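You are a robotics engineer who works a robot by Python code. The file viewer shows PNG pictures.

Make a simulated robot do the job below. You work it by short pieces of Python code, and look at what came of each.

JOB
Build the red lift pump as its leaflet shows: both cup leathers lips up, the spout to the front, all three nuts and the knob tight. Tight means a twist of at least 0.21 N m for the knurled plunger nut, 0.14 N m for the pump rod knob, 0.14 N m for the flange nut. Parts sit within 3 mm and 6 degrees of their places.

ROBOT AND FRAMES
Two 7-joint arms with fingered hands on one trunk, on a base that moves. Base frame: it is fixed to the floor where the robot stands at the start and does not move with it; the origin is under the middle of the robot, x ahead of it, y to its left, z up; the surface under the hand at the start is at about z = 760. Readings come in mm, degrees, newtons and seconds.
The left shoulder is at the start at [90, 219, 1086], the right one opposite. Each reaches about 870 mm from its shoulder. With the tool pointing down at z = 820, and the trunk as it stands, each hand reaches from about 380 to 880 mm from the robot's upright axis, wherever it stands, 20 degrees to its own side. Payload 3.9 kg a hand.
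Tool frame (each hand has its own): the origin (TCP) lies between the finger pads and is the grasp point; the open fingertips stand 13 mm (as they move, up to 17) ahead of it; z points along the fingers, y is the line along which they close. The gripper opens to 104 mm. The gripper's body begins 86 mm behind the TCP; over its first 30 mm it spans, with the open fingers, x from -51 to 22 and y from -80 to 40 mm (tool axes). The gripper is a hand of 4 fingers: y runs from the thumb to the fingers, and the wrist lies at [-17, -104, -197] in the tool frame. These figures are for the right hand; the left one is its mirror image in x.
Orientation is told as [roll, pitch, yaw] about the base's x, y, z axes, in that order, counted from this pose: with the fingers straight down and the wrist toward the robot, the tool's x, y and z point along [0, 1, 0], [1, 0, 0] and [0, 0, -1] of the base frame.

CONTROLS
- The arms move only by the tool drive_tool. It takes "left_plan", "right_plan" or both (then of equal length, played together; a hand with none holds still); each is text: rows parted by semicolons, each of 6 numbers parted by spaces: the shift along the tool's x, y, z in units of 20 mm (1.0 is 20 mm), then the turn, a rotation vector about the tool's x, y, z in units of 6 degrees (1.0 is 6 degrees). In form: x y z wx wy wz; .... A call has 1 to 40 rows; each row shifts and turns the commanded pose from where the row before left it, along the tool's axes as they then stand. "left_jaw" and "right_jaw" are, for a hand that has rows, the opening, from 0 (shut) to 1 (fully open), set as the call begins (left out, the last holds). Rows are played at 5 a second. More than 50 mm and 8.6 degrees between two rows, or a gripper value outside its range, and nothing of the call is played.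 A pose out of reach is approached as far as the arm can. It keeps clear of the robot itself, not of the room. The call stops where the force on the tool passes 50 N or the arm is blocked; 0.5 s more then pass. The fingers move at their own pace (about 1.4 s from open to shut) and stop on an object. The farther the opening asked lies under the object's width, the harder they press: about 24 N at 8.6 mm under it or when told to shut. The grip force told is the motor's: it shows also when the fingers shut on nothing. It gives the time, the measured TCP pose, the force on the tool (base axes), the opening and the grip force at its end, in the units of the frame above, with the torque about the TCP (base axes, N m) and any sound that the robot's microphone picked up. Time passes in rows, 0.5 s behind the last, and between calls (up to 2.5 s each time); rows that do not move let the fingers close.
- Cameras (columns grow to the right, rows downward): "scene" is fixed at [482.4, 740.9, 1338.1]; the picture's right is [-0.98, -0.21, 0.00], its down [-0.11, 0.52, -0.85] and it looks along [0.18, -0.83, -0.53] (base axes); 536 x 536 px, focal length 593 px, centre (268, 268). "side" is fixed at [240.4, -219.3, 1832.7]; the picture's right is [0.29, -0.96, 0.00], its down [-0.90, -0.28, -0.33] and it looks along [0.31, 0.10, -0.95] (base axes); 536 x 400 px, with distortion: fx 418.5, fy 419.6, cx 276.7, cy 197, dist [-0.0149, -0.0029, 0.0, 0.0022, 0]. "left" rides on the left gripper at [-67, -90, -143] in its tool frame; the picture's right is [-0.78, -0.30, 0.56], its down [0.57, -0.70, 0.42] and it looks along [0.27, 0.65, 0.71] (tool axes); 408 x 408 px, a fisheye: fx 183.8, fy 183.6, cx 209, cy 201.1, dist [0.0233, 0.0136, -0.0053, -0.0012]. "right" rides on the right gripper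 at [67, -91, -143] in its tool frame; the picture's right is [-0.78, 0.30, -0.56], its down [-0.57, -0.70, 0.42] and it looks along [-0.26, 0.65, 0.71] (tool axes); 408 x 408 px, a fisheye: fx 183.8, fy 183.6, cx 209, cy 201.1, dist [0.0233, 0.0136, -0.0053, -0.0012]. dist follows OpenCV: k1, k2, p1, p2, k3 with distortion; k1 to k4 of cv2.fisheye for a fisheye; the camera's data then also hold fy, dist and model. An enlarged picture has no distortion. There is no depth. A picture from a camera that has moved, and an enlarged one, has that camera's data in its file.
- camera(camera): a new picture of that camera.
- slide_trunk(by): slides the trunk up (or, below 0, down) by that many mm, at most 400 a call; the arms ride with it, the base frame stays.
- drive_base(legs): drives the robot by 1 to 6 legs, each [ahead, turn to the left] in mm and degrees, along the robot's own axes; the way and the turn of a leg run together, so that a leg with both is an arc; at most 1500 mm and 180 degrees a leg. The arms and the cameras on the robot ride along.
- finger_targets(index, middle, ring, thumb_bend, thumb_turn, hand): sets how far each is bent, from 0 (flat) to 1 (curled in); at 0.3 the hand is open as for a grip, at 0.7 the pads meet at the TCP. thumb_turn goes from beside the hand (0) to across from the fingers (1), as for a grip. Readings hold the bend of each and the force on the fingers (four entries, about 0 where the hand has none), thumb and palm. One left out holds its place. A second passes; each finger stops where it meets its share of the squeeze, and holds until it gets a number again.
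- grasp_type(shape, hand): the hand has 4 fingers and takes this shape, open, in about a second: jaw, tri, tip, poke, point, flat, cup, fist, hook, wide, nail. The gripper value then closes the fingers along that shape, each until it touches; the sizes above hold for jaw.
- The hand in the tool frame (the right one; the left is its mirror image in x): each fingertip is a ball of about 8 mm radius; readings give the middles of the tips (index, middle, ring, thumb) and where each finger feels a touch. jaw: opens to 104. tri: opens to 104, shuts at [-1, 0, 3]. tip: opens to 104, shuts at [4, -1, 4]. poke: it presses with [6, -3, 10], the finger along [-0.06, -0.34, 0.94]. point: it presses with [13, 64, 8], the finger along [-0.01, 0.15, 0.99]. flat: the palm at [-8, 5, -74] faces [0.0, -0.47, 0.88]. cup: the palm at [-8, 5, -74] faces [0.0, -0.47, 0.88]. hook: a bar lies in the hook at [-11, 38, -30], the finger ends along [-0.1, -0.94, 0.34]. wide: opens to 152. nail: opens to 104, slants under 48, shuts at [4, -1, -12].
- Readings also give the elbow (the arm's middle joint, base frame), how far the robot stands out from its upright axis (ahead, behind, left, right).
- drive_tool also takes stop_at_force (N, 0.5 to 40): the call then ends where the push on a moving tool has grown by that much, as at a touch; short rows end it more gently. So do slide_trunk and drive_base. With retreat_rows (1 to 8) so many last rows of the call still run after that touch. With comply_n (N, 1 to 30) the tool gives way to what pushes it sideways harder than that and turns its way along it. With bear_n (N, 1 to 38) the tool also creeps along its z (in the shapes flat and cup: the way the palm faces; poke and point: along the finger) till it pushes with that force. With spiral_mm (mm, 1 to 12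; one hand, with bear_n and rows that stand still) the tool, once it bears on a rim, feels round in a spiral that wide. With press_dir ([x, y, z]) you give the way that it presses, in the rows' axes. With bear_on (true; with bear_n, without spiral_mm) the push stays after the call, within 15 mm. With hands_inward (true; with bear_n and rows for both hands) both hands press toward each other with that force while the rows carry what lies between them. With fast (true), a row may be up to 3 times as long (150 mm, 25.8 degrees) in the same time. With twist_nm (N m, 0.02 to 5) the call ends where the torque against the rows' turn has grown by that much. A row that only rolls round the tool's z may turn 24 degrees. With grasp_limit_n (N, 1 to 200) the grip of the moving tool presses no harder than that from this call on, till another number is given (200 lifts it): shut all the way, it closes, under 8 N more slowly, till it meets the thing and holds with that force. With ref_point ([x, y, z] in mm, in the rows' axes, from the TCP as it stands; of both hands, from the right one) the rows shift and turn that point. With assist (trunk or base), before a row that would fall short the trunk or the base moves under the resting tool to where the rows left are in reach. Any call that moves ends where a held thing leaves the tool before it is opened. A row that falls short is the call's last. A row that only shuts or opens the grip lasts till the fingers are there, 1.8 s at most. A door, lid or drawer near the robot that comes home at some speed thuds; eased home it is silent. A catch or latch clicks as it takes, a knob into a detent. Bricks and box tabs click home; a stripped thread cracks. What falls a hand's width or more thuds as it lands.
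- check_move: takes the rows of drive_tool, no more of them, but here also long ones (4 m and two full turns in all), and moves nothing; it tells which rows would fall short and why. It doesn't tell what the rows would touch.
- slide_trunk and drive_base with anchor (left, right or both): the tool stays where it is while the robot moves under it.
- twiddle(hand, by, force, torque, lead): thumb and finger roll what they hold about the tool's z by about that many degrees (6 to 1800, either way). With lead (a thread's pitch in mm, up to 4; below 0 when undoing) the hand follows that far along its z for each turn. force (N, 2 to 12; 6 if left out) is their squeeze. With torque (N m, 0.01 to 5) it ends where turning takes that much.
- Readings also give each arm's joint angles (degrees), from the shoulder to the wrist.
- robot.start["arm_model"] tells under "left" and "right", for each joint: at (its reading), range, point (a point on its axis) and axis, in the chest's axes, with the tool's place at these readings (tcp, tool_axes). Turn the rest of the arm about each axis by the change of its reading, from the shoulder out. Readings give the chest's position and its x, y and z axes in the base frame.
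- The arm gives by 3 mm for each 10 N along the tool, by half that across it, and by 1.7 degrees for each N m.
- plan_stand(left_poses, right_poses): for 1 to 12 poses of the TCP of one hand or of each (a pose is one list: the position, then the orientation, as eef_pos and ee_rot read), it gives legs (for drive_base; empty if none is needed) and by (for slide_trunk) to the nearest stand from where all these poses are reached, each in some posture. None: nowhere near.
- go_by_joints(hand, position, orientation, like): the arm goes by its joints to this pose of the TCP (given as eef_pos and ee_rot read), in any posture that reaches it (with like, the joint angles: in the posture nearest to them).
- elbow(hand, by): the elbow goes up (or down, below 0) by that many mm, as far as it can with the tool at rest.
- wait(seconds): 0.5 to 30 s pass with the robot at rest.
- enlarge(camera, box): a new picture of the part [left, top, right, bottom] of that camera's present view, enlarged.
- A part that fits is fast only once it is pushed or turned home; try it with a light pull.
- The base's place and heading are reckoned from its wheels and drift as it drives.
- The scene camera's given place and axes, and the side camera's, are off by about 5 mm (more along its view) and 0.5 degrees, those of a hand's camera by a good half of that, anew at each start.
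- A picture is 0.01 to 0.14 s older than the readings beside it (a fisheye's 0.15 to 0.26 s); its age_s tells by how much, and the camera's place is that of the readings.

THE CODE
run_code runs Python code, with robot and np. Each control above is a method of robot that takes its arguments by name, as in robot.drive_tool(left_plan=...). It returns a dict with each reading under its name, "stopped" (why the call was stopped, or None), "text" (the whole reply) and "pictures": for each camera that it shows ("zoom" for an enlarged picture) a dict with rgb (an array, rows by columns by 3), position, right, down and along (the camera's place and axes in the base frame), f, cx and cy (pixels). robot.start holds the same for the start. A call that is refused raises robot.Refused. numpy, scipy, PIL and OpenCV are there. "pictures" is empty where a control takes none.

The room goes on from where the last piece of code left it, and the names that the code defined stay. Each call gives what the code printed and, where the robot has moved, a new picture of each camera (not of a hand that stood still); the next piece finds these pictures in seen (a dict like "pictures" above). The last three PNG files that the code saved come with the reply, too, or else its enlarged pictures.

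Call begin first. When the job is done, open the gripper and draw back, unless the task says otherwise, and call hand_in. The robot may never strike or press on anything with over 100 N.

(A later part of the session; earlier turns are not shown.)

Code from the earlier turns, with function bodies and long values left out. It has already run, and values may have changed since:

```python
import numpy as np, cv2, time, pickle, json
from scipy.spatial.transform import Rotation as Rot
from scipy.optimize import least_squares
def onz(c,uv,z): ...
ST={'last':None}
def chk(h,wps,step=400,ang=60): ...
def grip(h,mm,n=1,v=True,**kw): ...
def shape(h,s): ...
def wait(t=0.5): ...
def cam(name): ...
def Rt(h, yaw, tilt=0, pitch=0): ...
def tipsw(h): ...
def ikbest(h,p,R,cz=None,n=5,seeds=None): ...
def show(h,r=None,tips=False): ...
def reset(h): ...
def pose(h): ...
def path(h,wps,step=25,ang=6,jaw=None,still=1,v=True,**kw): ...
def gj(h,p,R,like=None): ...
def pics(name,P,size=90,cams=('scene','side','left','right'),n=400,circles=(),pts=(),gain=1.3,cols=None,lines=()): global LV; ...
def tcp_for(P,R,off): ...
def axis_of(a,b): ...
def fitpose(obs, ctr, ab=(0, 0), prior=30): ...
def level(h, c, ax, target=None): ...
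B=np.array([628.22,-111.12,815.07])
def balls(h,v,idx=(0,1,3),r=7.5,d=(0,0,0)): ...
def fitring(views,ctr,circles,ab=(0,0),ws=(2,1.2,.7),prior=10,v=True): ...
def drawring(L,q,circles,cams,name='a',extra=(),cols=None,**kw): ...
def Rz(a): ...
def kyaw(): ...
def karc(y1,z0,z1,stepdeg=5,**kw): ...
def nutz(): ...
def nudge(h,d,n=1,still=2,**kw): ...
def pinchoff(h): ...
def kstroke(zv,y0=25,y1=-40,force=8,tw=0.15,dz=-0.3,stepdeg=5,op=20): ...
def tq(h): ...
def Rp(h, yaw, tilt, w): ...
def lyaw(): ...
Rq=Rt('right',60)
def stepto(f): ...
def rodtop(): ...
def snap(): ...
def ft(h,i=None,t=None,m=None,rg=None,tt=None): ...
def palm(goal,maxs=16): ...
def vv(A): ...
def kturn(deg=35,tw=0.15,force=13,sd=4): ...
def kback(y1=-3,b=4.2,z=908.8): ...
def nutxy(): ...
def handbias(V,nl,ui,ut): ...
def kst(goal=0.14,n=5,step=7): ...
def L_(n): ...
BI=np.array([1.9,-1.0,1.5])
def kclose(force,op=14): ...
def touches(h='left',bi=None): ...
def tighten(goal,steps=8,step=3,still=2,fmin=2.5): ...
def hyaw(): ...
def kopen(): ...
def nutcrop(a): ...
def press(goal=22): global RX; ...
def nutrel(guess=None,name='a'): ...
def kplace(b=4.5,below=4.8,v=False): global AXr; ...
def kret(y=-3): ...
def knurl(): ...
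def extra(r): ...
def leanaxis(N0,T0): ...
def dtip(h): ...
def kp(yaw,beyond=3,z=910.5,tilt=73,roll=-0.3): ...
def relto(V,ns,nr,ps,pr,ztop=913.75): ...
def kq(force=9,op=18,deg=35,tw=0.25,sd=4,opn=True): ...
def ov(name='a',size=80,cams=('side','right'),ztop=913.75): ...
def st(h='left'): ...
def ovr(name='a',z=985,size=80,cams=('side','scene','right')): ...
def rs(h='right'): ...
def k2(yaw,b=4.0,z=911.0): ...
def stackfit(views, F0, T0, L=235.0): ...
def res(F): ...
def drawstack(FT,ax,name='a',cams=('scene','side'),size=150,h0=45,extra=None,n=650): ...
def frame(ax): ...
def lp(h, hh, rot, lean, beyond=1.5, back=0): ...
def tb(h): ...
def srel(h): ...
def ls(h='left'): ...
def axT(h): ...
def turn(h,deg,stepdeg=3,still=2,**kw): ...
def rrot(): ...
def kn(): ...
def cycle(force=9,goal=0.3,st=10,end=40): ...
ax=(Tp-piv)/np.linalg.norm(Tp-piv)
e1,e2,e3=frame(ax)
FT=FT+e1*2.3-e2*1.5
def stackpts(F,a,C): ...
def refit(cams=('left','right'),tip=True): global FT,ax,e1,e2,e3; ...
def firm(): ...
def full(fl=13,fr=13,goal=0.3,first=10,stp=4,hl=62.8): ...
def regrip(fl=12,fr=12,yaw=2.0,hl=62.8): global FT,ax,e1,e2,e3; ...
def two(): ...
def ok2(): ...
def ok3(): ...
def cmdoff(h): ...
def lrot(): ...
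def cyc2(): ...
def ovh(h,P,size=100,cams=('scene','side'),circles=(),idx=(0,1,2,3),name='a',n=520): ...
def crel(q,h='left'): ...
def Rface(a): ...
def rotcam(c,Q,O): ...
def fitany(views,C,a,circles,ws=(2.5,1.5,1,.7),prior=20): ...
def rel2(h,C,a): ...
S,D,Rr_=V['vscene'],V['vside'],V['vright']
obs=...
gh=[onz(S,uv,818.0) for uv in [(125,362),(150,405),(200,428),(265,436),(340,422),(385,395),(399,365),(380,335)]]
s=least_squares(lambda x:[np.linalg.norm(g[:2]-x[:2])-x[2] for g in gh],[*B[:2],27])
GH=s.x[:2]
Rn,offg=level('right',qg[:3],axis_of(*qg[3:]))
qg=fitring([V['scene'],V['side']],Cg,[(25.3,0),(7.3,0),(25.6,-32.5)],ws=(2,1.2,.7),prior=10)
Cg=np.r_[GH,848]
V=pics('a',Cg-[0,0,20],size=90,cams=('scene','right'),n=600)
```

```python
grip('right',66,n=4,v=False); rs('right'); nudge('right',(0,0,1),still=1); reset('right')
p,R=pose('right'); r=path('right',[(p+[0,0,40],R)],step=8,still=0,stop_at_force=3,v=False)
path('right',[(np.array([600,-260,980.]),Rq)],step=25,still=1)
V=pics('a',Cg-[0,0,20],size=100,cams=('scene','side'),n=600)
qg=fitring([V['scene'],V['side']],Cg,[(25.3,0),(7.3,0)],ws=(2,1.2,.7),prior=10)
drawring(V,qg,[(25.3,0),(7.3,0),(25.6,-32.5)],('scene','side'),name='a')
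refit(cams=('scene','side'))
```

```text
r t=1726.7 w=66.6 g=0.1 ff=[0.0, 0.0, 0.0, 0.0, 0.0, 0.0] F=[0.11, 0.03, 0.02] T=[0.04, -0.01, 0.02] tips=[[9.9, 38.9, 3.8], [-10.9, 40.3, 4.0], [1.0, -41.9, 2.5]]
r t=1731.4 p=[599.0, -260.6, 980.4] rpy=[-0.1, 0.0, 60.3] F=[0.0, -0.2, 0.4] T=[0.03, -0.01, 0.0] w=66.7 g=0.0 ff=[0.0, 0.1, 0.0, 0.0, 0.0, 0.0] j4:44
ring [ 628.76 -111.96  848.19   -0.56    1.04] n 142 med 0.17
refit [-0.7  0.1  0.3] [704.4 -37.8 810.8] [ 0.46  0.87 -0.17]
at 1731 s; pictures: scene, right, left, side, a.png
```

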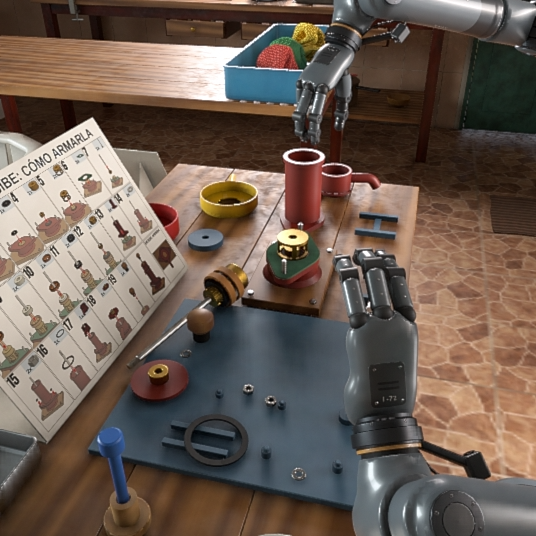

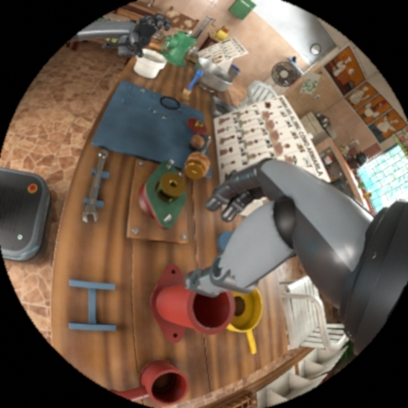

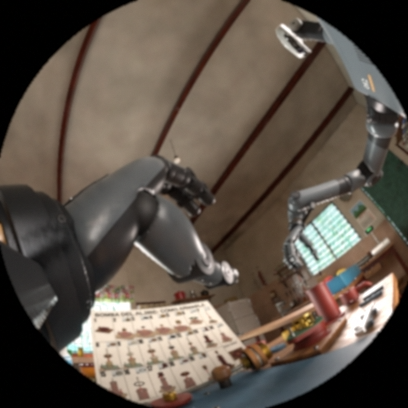

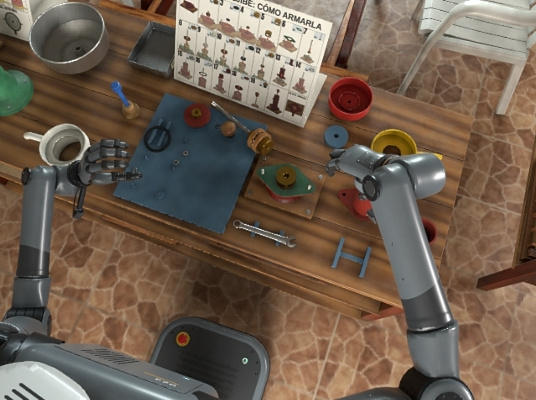

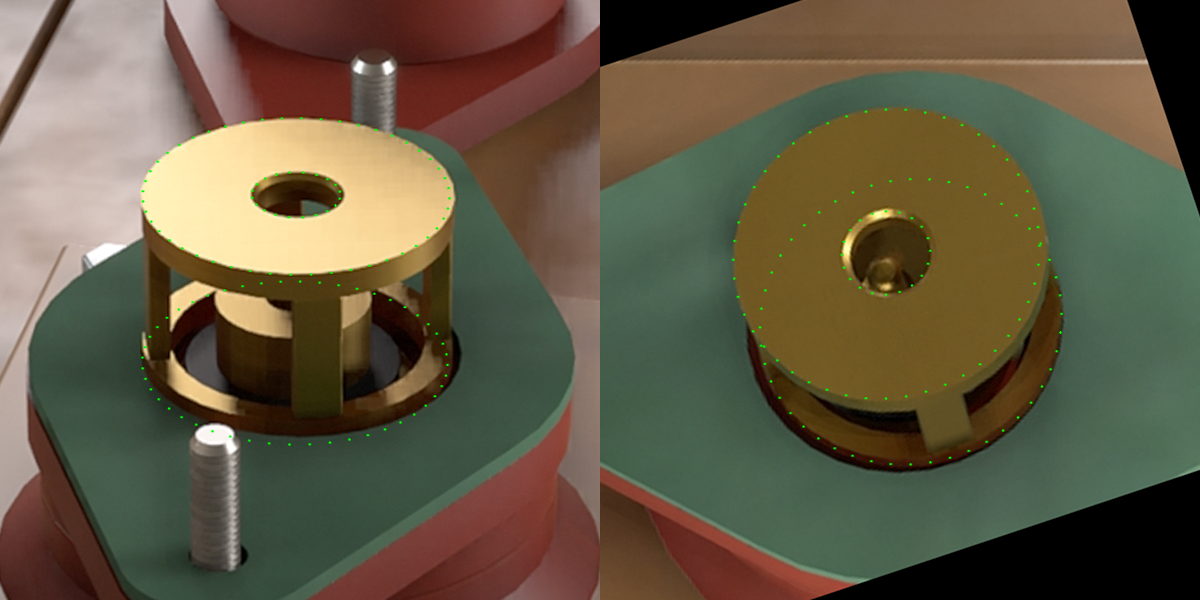

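```python
CG=qg[:2].copy()
offs=np.array([-0.3,-0.4,3.4])
def tp(hh,rot,lean,beyond,back=0):
    up=e3*np.cos(np.radians(lean))+e1*np.sin(np.radians(lean))
    Q=Rot.from_rotvec(e1*np.radians(rot)).as_matrix(); R=Q@np.array([np.cross(e2,-up),e2,-up]).T
    return tcp_for(FT+e1*hh+Q@(-e3*beyond+up*back)-BI,R,offs),R
for cz in (1130,1070):
  for rot in (0,-12):
    for lean in (10,3):
        o=ikbest('right',*tp(34,rot,lean,5),cz=cz,seeds=[[60,15,-56,61,34,-84,104],[42,5,-48,65,-17,-81,102],[80,23,-83,43,-110,68,-85]])
        print(cz,rot,lean,[(round(m),np.round(q).astype(int).tolist(),np.round(el).astype(int).tolist()) for m,q,el in o[:2]])
for cz in (1130,1070):
  for yaw in (-40,-28,-15):
    o=ikbest('right',np.r_[CG,890],Rt('right',yaw,80,0),cz=cz,seeds=[[-4,0,-15,90,-15,-2,99],[10,20,-30,90,0,-20,100]])
    print(cz,yaw,[(round(m),np.round(q).astype(int).tolist(),np.round(el).astype(int).tolist()) for m,q,el in o[:2]])
```

```text
1130 0 10 []
1130 0 3 [(23, [76, 0, -79, 33, 42, -78, 80], [352, -128, 1057]), (20, [73, -3, -66, 28, 29, -79, 76], [343, -116, 1045])]
1130 -12 10 [(16, [78, -7, -94, 26, 42, -78, 85], [337, -98, 1049]), (16, [77, -7, -92, 25, 41, -78, 84], [336, -97, 1048])]
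1130 -12 3 [(27, [70, 4, -78, 44, 24, -82, 89], [350, -155, 1032]), (25, [90, 2, -104, 27, -118, 69, -100], [363, -122, 1110])]
1070 0 10 [(16, [91, -7, -108, 21, 78, -79, 73], [344, -83, 1041]), (16, [91, -7, -108, 21, 78, -79, 73], [344, -83, 1041])]
1070 0 3 [(29, [79, 7, -75, 44, 42, -86, 80], [366, -155, 1021]), (23, [73, 0, -54, 38, 20, -88, 72], [352, -134, 991])]
1070 -12 10 [(25, [79, 2, -80, 41, 32, -89, 82], [357, -134, 1008]), (19, [72, -4, -62, 35, 11, -89, 75], [343, -117, 983])]
1070 -12 3 [(32, [97, 9, -104, 37, -114, 73, -100], [371, -141, 1095]), (27, [75, 10, -76, 54, 28, -88, 87], [365, -176, 1000])]
1130 -40 [(29, [-2, 6, -18, 107, -11, -22, 100], [86, -245, 841]), (29, [-2, 6, -18, 107, -11, -22, 100], [86, -245, 841])]
1130 -28 [(36, [3, 25, -23, 108, 11, -18, 98], [113, -336, 866]), (36, [3, 24, -22, 108, 14, -19, 94], [111, -330, 863])]
1130 -15 [(40, [14, 48, -37, 104, 30, -3, 102], [161, -423, 939]), (39, [14, 48, -35, 105, 37, -5, 93], [160, -421, 936])]
1070 -40 [(29, [1, 9, -19, 115, -9, -32, 102], [105, -260, 784]), (29, [1, 9, -19, 115, -9, -32, 102], [105, -260, 784])]
1070 -28 [(29, [6, 27, -21, 115, 13, -27, 99], [127, -346, 812]), (29, [5, 26, -20, 115, 15, -28, 96], [125, -338, 809])]
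1070 -15 [(33, [16, 52, -32, 111, 34, -11, 102], [166, -435, 894]), (32, [14, 50, -29, 112, 40, -13, 94], [163, -429, 886])]
at 1731 s; pictures: none, as the robot has not moved
```

```python
grip('right',74,n=2,v=False,grasp_limit_n=8)
gj('right',*tp(34,-12,5,5,back=90),like=[72,3,-78,42,26,-82,87])
r=path('right',[tp(34,-12,5,5,back=30),tp(34,-12,5,5,back=0)],step=8,still=2,stop_at_force=2.5); print(r['right_finger forces'])
def srel3(h='right'):
    T=tipsw(h)+BI-FT; return np.round(T@np.array([e1,e2,e3]).T,1).tolist()
print(srel3())
drawstack(FT,ax,extra=lambda v:balls('right',v,(0,1,3),r=7.3,d=BI),cams=('scene','side','right'),n=520,h0=35,size=140)
```

```text
r t=1735.0 p=[713.4, 20.7, 887.6] rpy=[-14.5, -11.8, -26.1] F=[-0.4, -0.1, 0.4] T=[0.0, -0.05, 0.02] w=74.0 g=0.1 ff=[0.0, 0.1, 0.0, 0.0, 0.1, 0.0] j6:25
   q [80.8, 4.9, -80.1, 48.5, 34.5, -89.9, 86.9] elbow [365.4, -143.5, 1088.2]
r t=1739.1 p=[719.1, -8.7, 802.6] rpy=[-15.0, -11.9, -25.8] F=[-0.6, -0.5, -0.3] T=[0.01, 0.02, 0.0] w=74.0 g=0.0 ff=[0.0, 0.0, 0.0, 0.0, 0.0, 0.0] j2:26
[0.0, 0.0, 0.0, 0.0, 0.0, 0.0]
[[44.7, 45.5, 3.0], [23.1, 45.0, 4.4], [9.1, -17.7, 52.3], [34.3, -43.2, -13.5]]
at 1739 s; pictures: scene, right, side, a.png
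```

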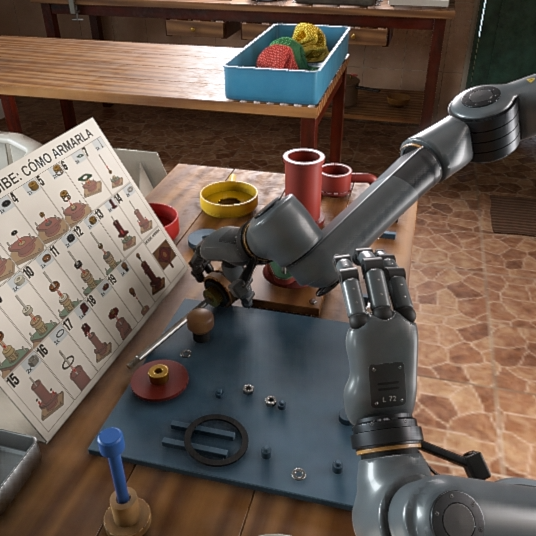

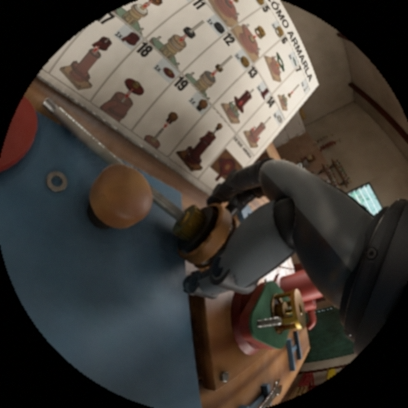

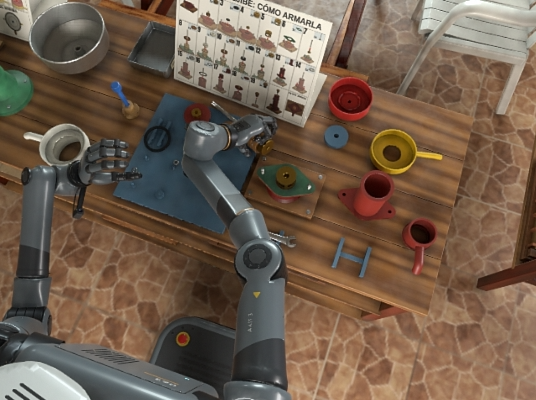

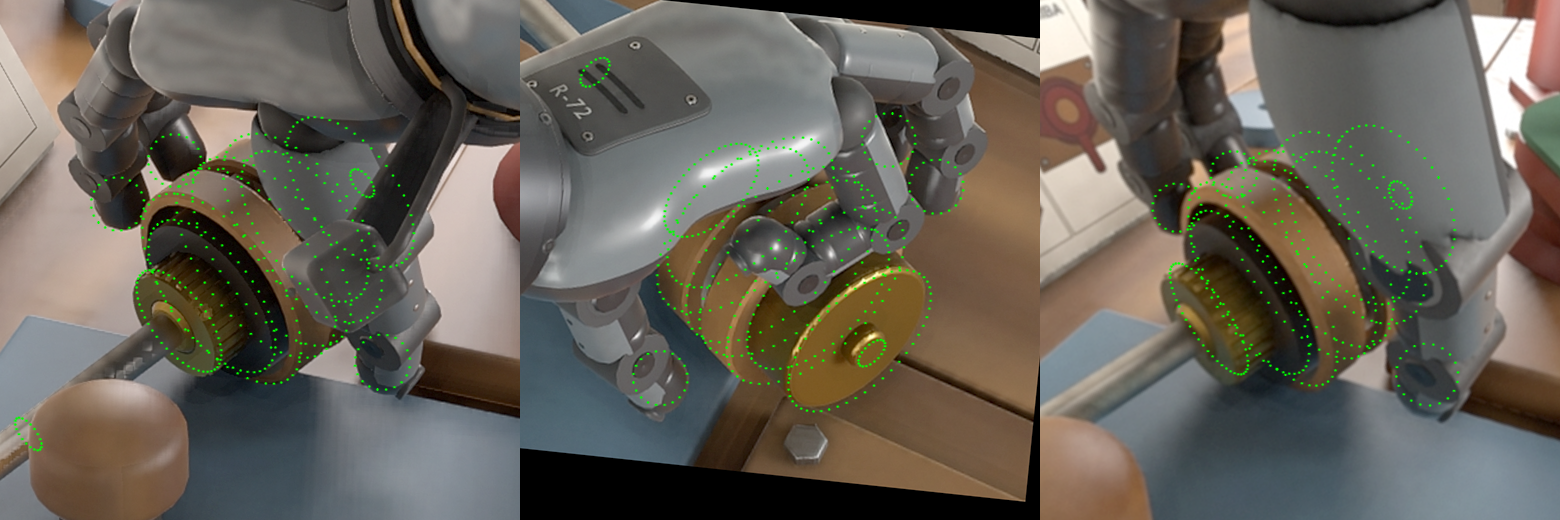

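```python
r=grip('right',44,n=5,v=False,grasp_limit_n=7); rs('right'); print(srel3())
for i in range(2): wait(0.5); rs('right')
r=grip('right',43,n=3,v=False,grasp_limit_n=11); rs('right')
for i in range(3): wait(0.5); rs('right')
print(srel3(),ST['last']['right_touch'],cmdoff('right'))
drawstack(FT,ax,extra=lambda v:balls('right',v,(0,1,3),r=7.3,d=BI),cams=('scene','side','right'),n=520,h0=35,size=140)
```

```text
r t=1741.0 w=48.1 g=6.9 ff=[0.0, 0.1, 0.0, 0.0, 0.0, 0.0] F=[0.44, 0.08, 0.19] T=[-0.02, -0.06, 0.03] tips=[[10.7, 31.1, 4.8], [-11.3, 29.9, 3.6], [2.5, -34.0, 2.3]]
[[44.1, 32.8, -0.5], [22.3, 31.0, 2.4], [8.9, -18.0, 60.4], [36.1, -31.6, -10.9]]
r t=1741.8 w=43.2 g=3.5 ff=[0.1, 0.0, 0.0, 0.0, 0.0, 0.0] F=[1.03, 1.82, 3.78] T=[0.02, -0.05, 0.03] tips=[[8.6, 29.0, 4.2], [-10.5, 28.1, 4.2], [2.9, -31.3, 3.2]]
r t=1742.6 w=43.7 g=1.7 ff=[0.3, 0.1, 0.0, 0.0, 29.0, 0.0] F=[0.61, 2.08, 3.06] T=[0.23, 0.02, 0.01] tips=[[9.9, 30.4, 3.6], [-11.2, 28.6, 4.0], [2.9, -31.3, 3.2]]
r t=1743.5 w=44.3 g=0.1 ff=[0.1, 0.1, 0.1, 0.0, 0.0, 0.0] F=[0.43, 2.78, 3.2] T=[0.08, -0.01, 0.05] tips=[[10.3, 30.7, 5.2], [-11.0, 30.0, 3.9], [3.0, -29.4, 3.5]]
r t=1744.3 w=44.6 g=0.1 ff=[0.0, 0.1, 0.0, 0.1, 55.6, 0.1] F=[0.35, 2.24, 2.64] T=[0.16, 0.05, -0.01] tips=[[10.3, 30.7, 5.2], [-11.0, 30.0, 3.9], [3.0, -29.4, 3.5]]
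r t=1745.1 w=44.3 g=0.0 ff=[0.1, 0.1, 0.0, 0.0, 62.1, 0.1] F=[0.76, 2.39, 2.2] T=[0.12, 0.03, -0.05] tips=[[10.3, 30.7, 5.2], [-11.0, 30.0, 3.9], [3.0, -29.4, 3.5]]
r t=1745.8 w=46.2 g=8.3 ff=[1.9, 0.0, 0.0, 0.0, 9.8, 0.0] F=[-0.08, 1.44, 2.03] T=[-0.05, -0.13, -0.43] tips=[[9.2, 29.4, 3.5], [-11.1, 32.6, 3.6], [0.6, -32.7, 2.6]]
[[42.8, 30.8, 0.6], [22.5, 33.6, 2.9], [8.0, -16.7, 52.8], [34.2, -30.3, -10.8]] [[8.7, 24.8, 1.5], None, None, [4.2, -33.7, -2.5]] [-1.   1.1 -0.7]
at 1749 s; pictures: scene, right, left, side, a.png
```

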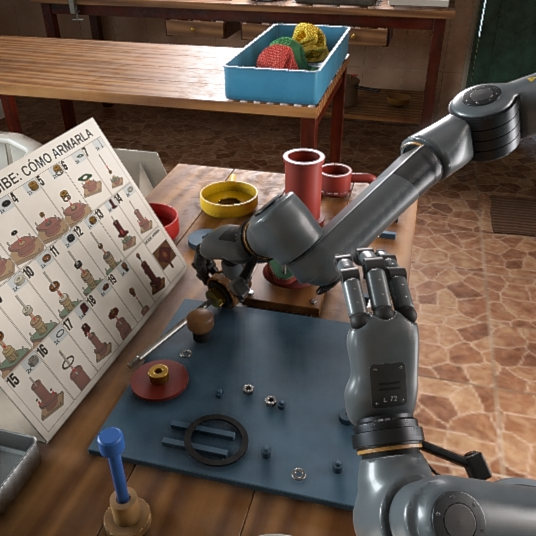

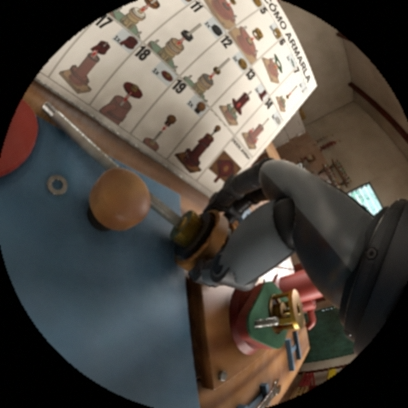

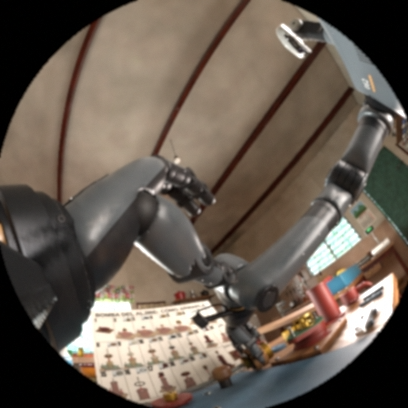

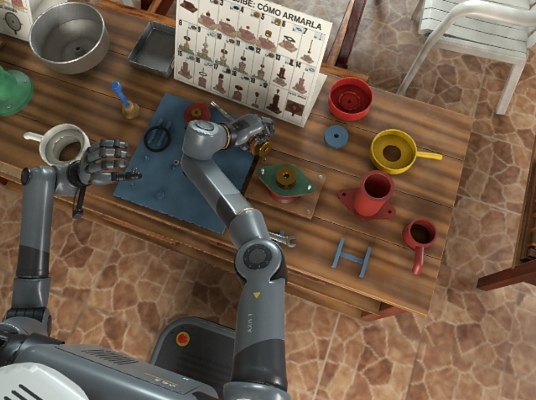

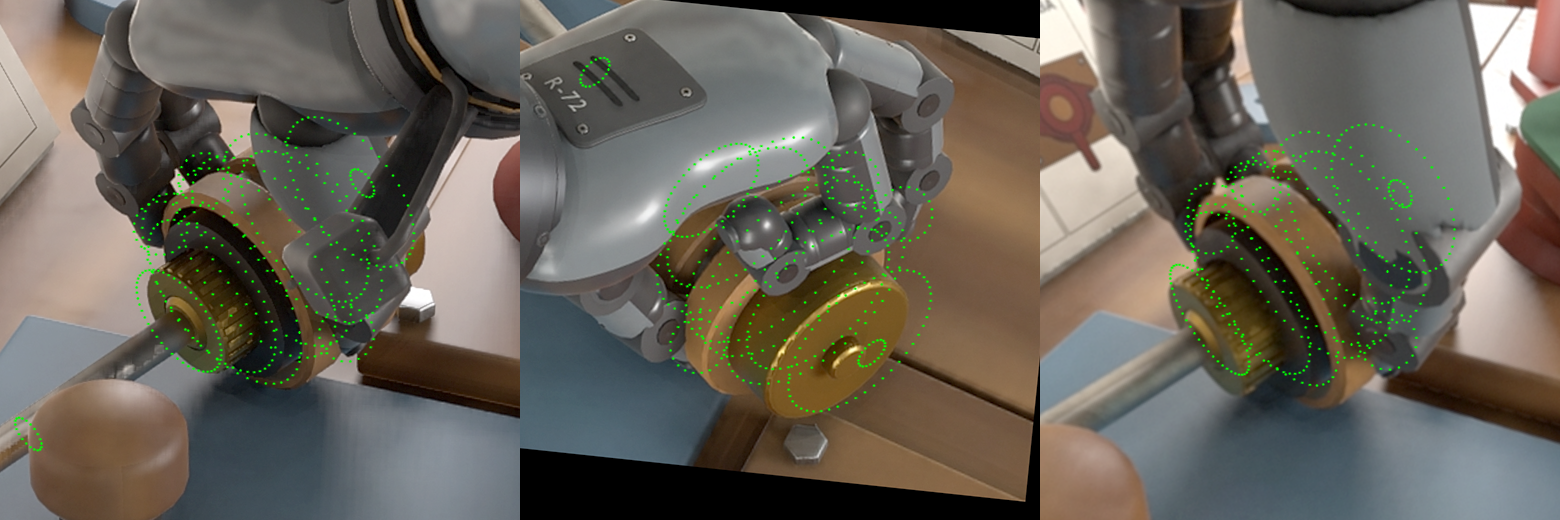

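```python
r=grip('right',76,n=4,v=False,grasp_limit_n=11); rs('right'); print(extra(r))
nudge('right',(0,0,1),still=1); reset('right'); print(cmdoff('right'))
r=path('right',[tp(34,-12,5,5,back=80)],step=10,still=1,stop_at_force=3)
p,R=pose('right'); path('right',[(np.array([620,-200,960.]),R)],step=25,still=1,v=False)
refit(cams=('scene','side'))
drawstack(FT,ax,size=150,h0=35)
```

```text
r t=1754.0 w=76.2 g=0.1 ff=[0.1, 0.0, 0.0, 0.0, 0.0, 0.1] F=[0.05, 0.45, 1.36] T=[0.01, 0.0, -0.01] tips=[[11.0, 45.7, 3.3], [-10.6, 46.1, 4.7], [-0.1, -47.2, 2.5]]
[]
[ 1.2  1.6 -0.6]
r t=1758.9 p=[715.0, 20.2, 878.8] rpy=[-14.8, -12.0, -25.8] F=[0.3, 0.0, 0.0] T=[-0.01, 0.06, 0.04] w=76.2 g=0.1 ff=[0.0, 0.0, 0.0, 0.0, 0.1, 0.1] j6:26
refit [ 3.  -5.4  3.6] [698.9 -31.5 810.3] [ 0.52  0.84 -0.17]
at 1762 s; pictures: scene, right, left, side, a.png
```

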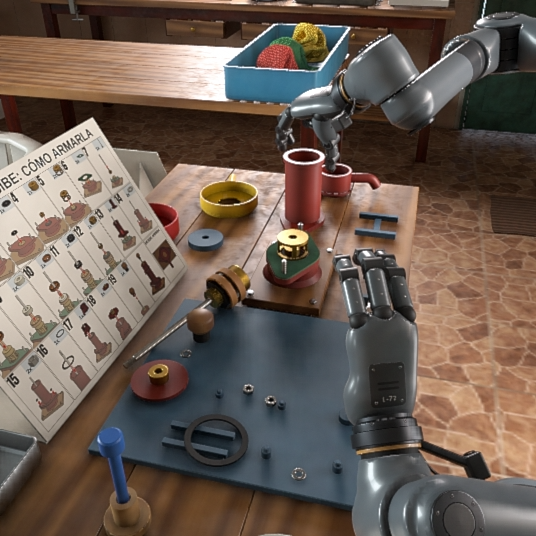

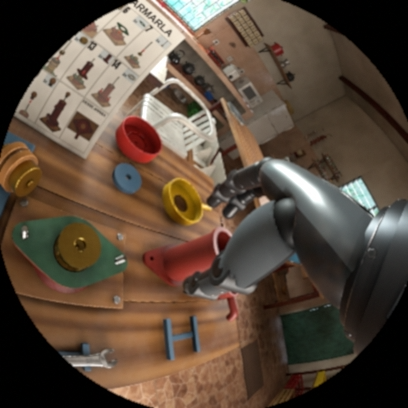

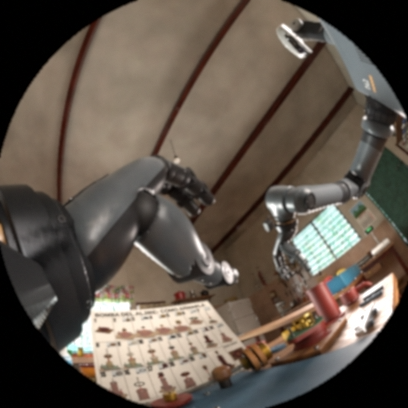

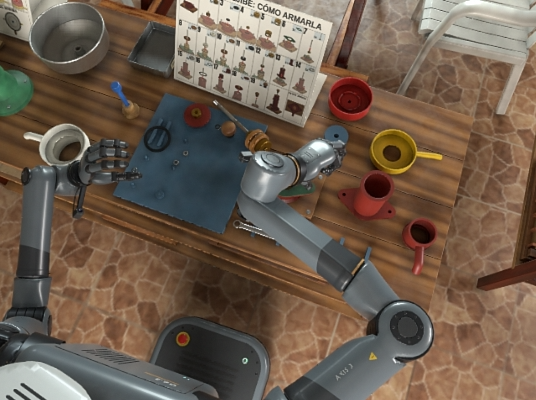

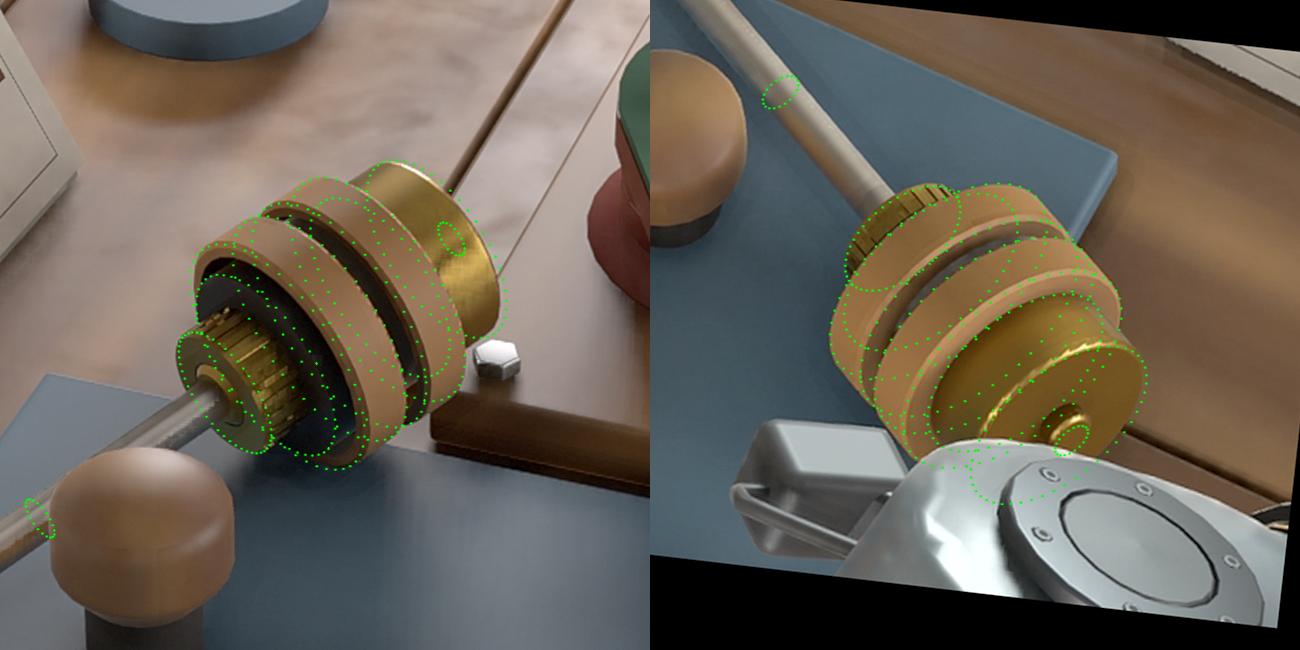

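```python
p,R=pose('right'); path('right',[(np.array([560,-300,990.]),Rt('right',0,20,0))],step=25,still=0,v=False)
shape('left','tip'); grip('left',42,n=2,v=False,grasp_limit_n=13)
refit(cams=('scene','side'))
s=cam('scene'); print([onz(s,uv,776).round(0) for uv in [(347,415),(337,467),(266,453),(219,393),(282,403),(390,328),(370,505)]])
gj('left',*lp('left',64,0,10,back=110),like=[56,19,-36,52,70,-50,6])
r=path('left',[lp('left',64,0,10,back=25),lp('left',62.5,0,10,beyond=5)],step=7,still=2,stop_at_force=2.5); print(srel('left'),r['left_finger forces'])
drawstack(FT,ax,extra=tb('left'),cams=('scene','side','left'),n=520,h0=55,size=110)
```

```text
refit [-0.  0.  0.] [698.8 -31.5 810.3] [ 0.52  0.84 -0.17]
[array([498., 193., 776.]), array([501., 276., 776.]), array([586., 274., 776.]), array([669., 190., 776.]), array([583., 190., 776.]), array([452.,  -0., 776.]), array([461., 319., 776.])]
l t=1769.5 p=[752.0, 58.3, 902.5] rpy=[-19.6, 3.1, -17.8] F=[1.3, -0.4, -1.0] T=[0.01, 0.0, -0.01] w=41.3 g=0.1 ff=[0.0, 0.0, 0.0, 0.0, 0.1, 0.1] j2:47
   q [61.8, 24.3, -33.9, 60.3, 59.2, -66.0, 20.3] elbow [352.5, 268.7, 1034.9]
l t=1774.6 p=[730.7, 25.7, 796.0] rpy=[-19.3, 2.6, -17.9] F=[-0.1, 0.2, 0.3] T=[-0.01, 0.0, 0.0] w=41.3 g=0.1 ff=[0.1, 0.1, 0.0, 0.0, 0.1, 0.0] j2:42
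[[64.9, 28.8, -4.7], [58.9, -30.1, -4.8]] [0.1, 0.1, 0.0, 0.0, 0.1, 0.0]
at 1775 s; pictures: scene, right, left, side, a.png
```

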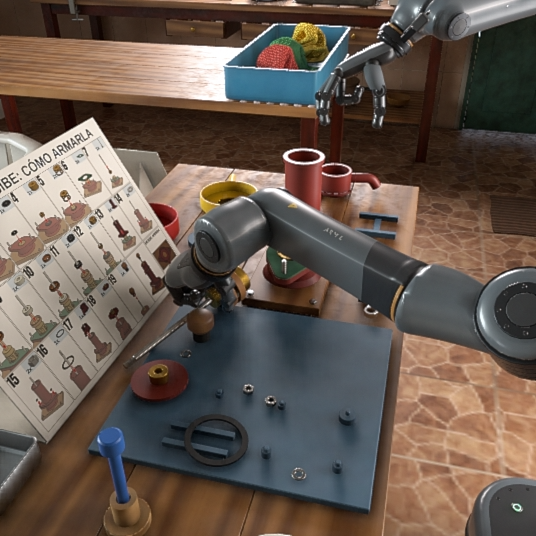

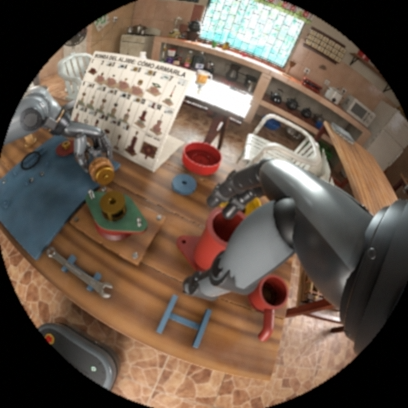

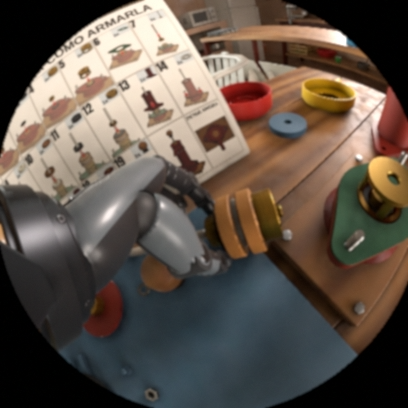

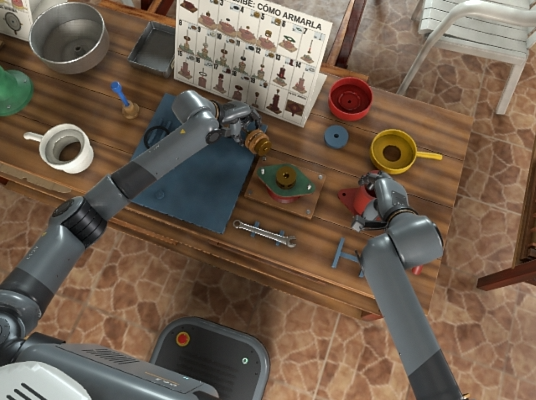

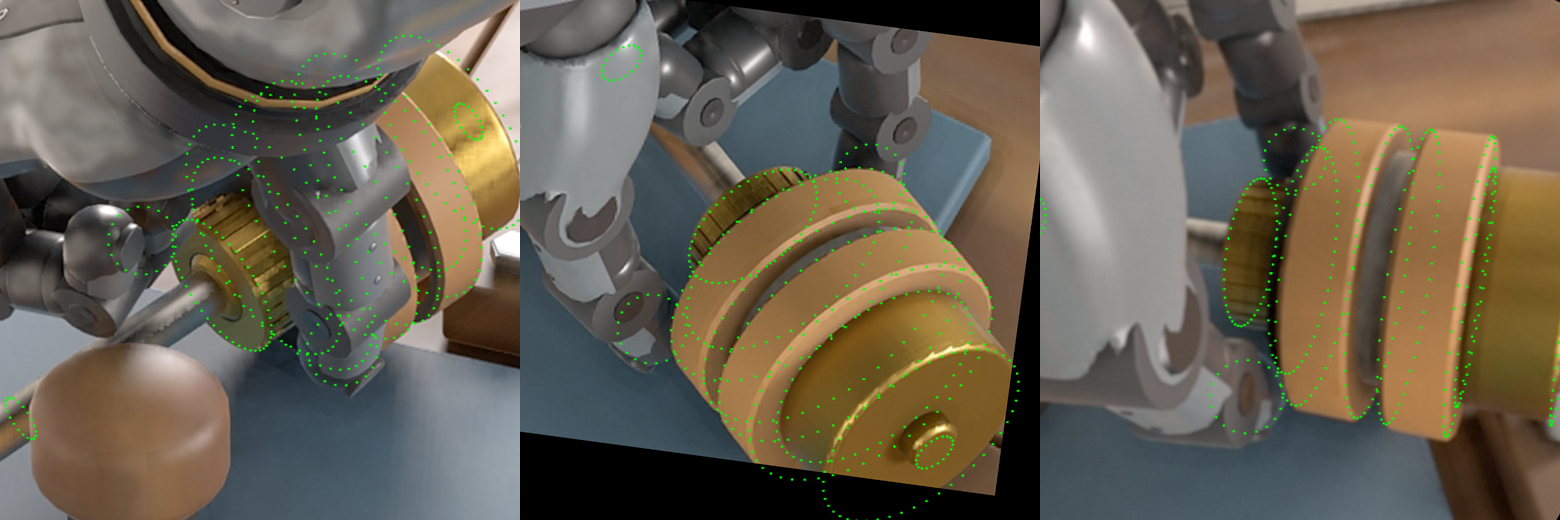

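```python
nudge('left',e2*0.7+e1*0.3,still=1)
grip('left',14,n=5,v=False,grasp_limit_n=13); ls()
wait(0.5); ls()
r=nudge('left',(0,0,12),n=4,still=2); ls()
wait(1); ls(); print(ST['last']['left_touch'])
drawstack(FT+[0,0,12],ax,extra=tb('left'),cams=('scene','side','left'),n=520,h0=70,size=200)
```

```text
l t=1777.1 d=37.3 g=12.7 ff=[11.5, 0.1, 0.1, 0.0, 11.1, 0.0] F=[0.1, -0.45, 0.44] T=[0.01, 0.03, 0.06] rel=[[63.2, 19.3, -4.2], [63.5, -17.9, -4.3]] j2:42 
l t=1777.6 d=37.3 g=12.7 ff=[11.6, 0.0, 0.0, 0.0, 11.1, 0.1] F=[0.05, -1.02, 0.58] T=[0.03, 0.04, 0.03] rel=[[63.2, 19.3, -4.2], [63.5, -17.9, -4.3]] j2:42 
l t=1779.0 d=34.0 g=12.8 ff=[10.7, 0.0, 0.0, 0.1, 10.4, 0.0] F=[0.06, -0.75, -5.1] T=[0.01, 0.0, -0.04] rel=[[61.6, 18.9, 6.3], [63.4, -15.0, 6.7]] j2:43 
l t=1780.0 d=34.0 g=13.4 ff=[10.7, 0.0, 0.0, 0.0, 10.5, 0.1] F=[-0.17, -0.25, -4.63] T=[0.01, 0.0, 0.0] rel=[[61.6, 18.9, 6.3], [63.4, -15.0, 6.7]] j2:43 
[[-8.3, 15.3, 4.7], None, None, [1.2, -13.4, 1.7]]
at 1780 s; pictures: scene, left, side, a.png
```

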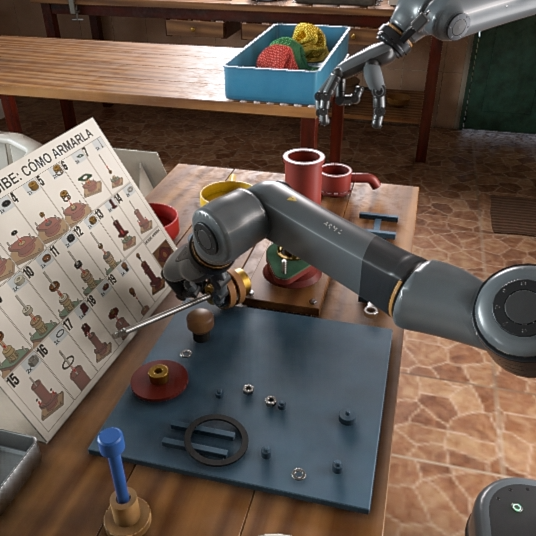

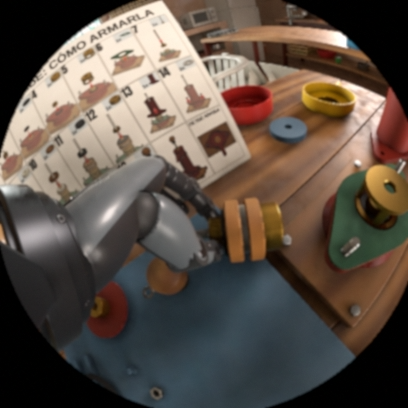

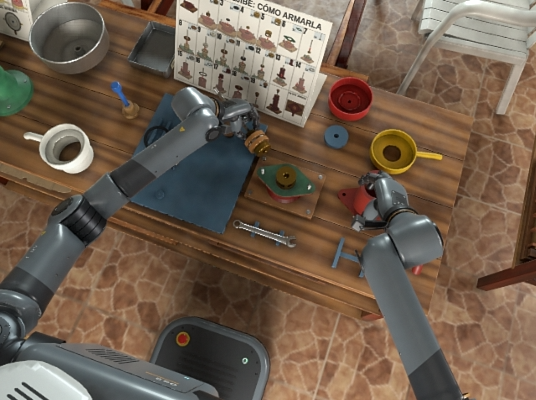

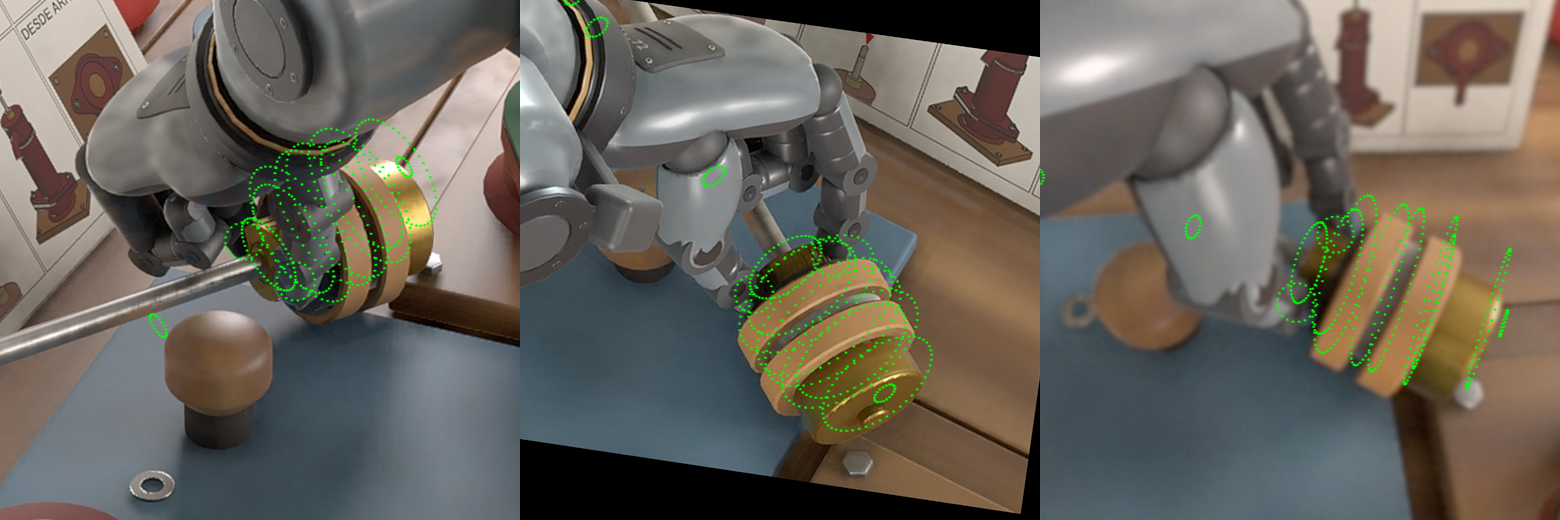

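```python
p,R=pose('left'); N0=p+R@np.array([-3.8,-0.5,3.5])
az=np.degrees(np.arctan2(ax[1],ax[0])); Q=Rz(92-az)
R2=Q@R; N2=np.array([552,62,838.])
wps=[(p+[0,0,30],R),(tcp_for(N2,R2,(-3.8,-0.5,3.5)),R2)]
print(chk('left',wps))
r=path('left',wps[:1],step=7,still=0); ls()
if r['left_finger forces'][0]>6:
    r=path('left',wps[1:],step=14,ang=3,still=2); ls()
V=pics('a',N2+[0,30,0],size=260,cams=('scene','side','left'),n=520)
```

```text
every row is in reach
left fingertips at the last pose, as now bent (base frame): [[570.0, 62.0, 838.0], [544.0, 95.0, 890.0], [537.0, 113.0, 891.0], [536.0, 63.0, 838.0]]
l t=1781.3 p=[732.6, 26.6, 838.2] rpy=[-19.1, 2.7, -18.0] F=[-1.1, 1.3, -6.3] T=[0.1, -0.07, 0.03] w=19.7 g=13.0 ff=[10.8, 0.1, 1.2, 0.1, 10.6, 0.0] j2:44
l t=1781.3 d=33.5 g=13.0 ff=[10.8, 0.1, 1.2, 0.1, 10.6, 0.0] F=[-0.17, -0.25, -4.63] T=[0.1, -0.07, 0.03] rel=[[56.3, 17.3, 36.4], [57.6, -16.2, 36.5]] j2:44 
l t=1784.9 p=[552.9, 66.0, 839.3] rpy=[-19.3, 3.1, 16.1] F=[-0.4, -0.3, -6.5] T=[0.09, -0.02, -0.01] w=19.8 g=12.9 ff=[10.6, 0.0, 1.5, 0.1, 11.2, 0.0] j4:25
l t=1784.9 d=34.6 g=12.9 ff=[10.6, 0.0, 1.5, 0.1, 11.2, 0.0] F=[-0.38, 0.19, -5.75] T=[0.09, -0.02, -0.01] rel=[[6.7, -157.3, 30.1], [-10.5, -187.2, 26.5]] j4:25
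at 1785 s; pictures: scene, left, side, a.png
```

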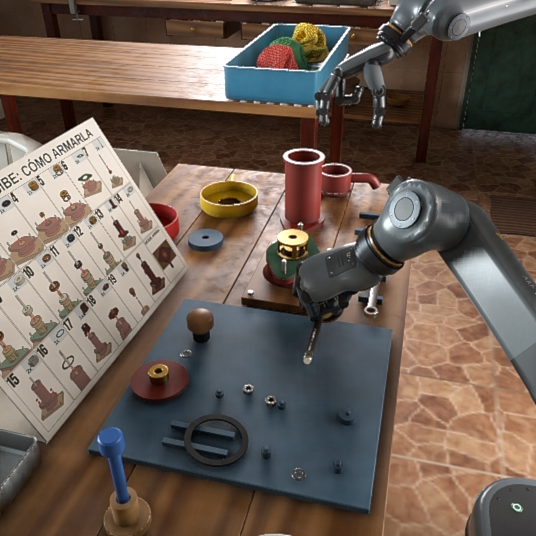

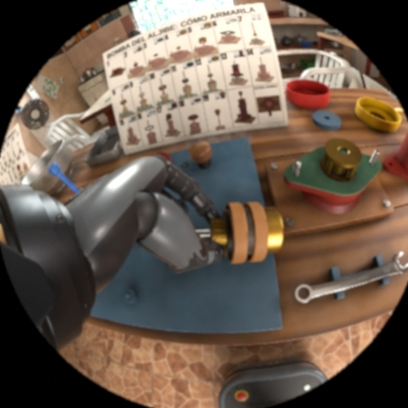

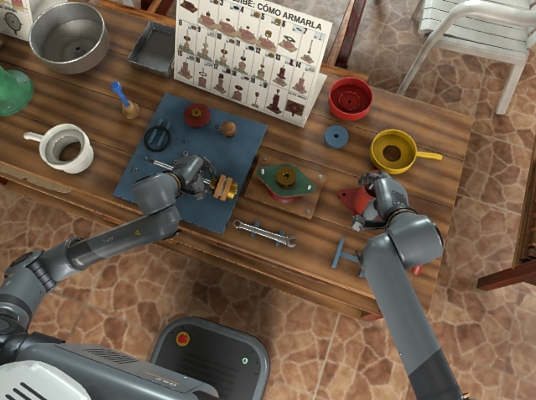

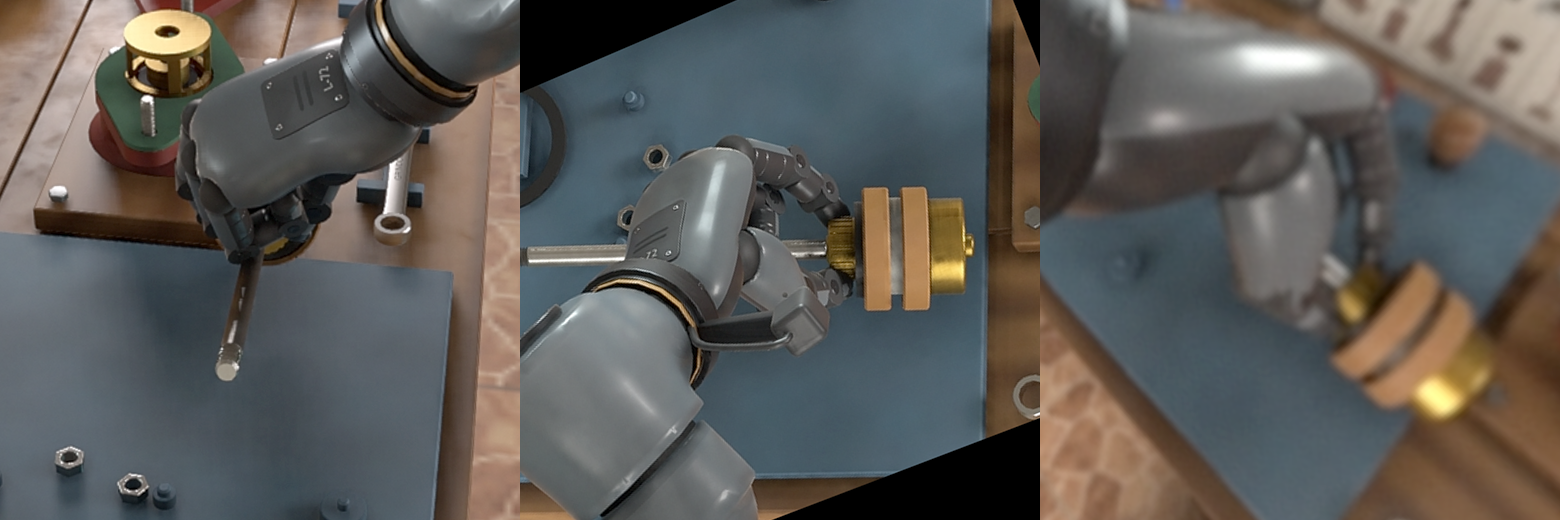

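```python
p,R=pose('left')
r=nudge('left',(0,0,-28),n=7,still=1); ls()
for i in range(6):
    r=nudge('left',(0,0,-3),n=1,still=2); print(r['left_eef_pos'],r['left_mean force'],r['left_finger forces'])
    if r['left_mean force'][2]>-0.3 or r['left_eef_pos'][2]<797.5: break
grip('left',42,n=4,v=False); nudge('left',(0,0,1),still=1); reset('left')
p,R=pose('left'); r=path('left',[(p-R[:,2]*70,R)],step=10,still=0,stop_at_force=3)
path('left',[(np.array([600,330,930.]),Rt('left',-20,20,0))],step=25,still=1,v=False)
wait(1)
V=pics('a',(550,100,800),size=300,cams=('scene','side'),n=650)
```

```text
l t=1786.5 d=32.7 g=13.3 ff=[11.6, 0.0, 0.2, 0.0, 11.8, 0.0] F=[-0.38, 0.19, -5.75] T=[0.04, 0.03, -0.01] rel=[[11.1, -157.2, 2.9], [-6.3, -184.7, 0.5]] j4:27 
[550.8, 65.5, 810.4] [-0.3, 1.41, -2.3] [12.1, 0.1, 0.1, 0.0, 12.4, 0.1]
[552.9, 65.3, 807.3] [-0.22, 0.79, -2.43] [12.1, 0.0, 0.0, 0.1, 12.2, 0.0]
[552.1, 65.5, 803.9] [0.28, 1.68, -2.47] [12.2, 0.0, 0.1, 0.0, 12.0, 0.0]
[551.9, 66.6, 802.7] [-0.04, 2.29, -1.21] [12.4, 0.0, 0.0, 0.0, 12.2, 0.0]
[551.5, 65.8, 799.1] [0.42, 2.29, 2.01] [13.3, 0.0, 0.0, 0.0, 12.4, 0.1]
l t=1797.5 p=[546.5, 88.6, 864.4] rpy=[-19.6, 2.6, 16.0] F=[0.3, 0.3, -0.3] T=[-0.01, -0.01, 0.0] w=41.6 g=0.1 ff=[0.1, 0.0, 0.0, 0.1, 0.0, 0.1] j4:21
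at 1801 s; pictures: scene, left, side, a.png
```

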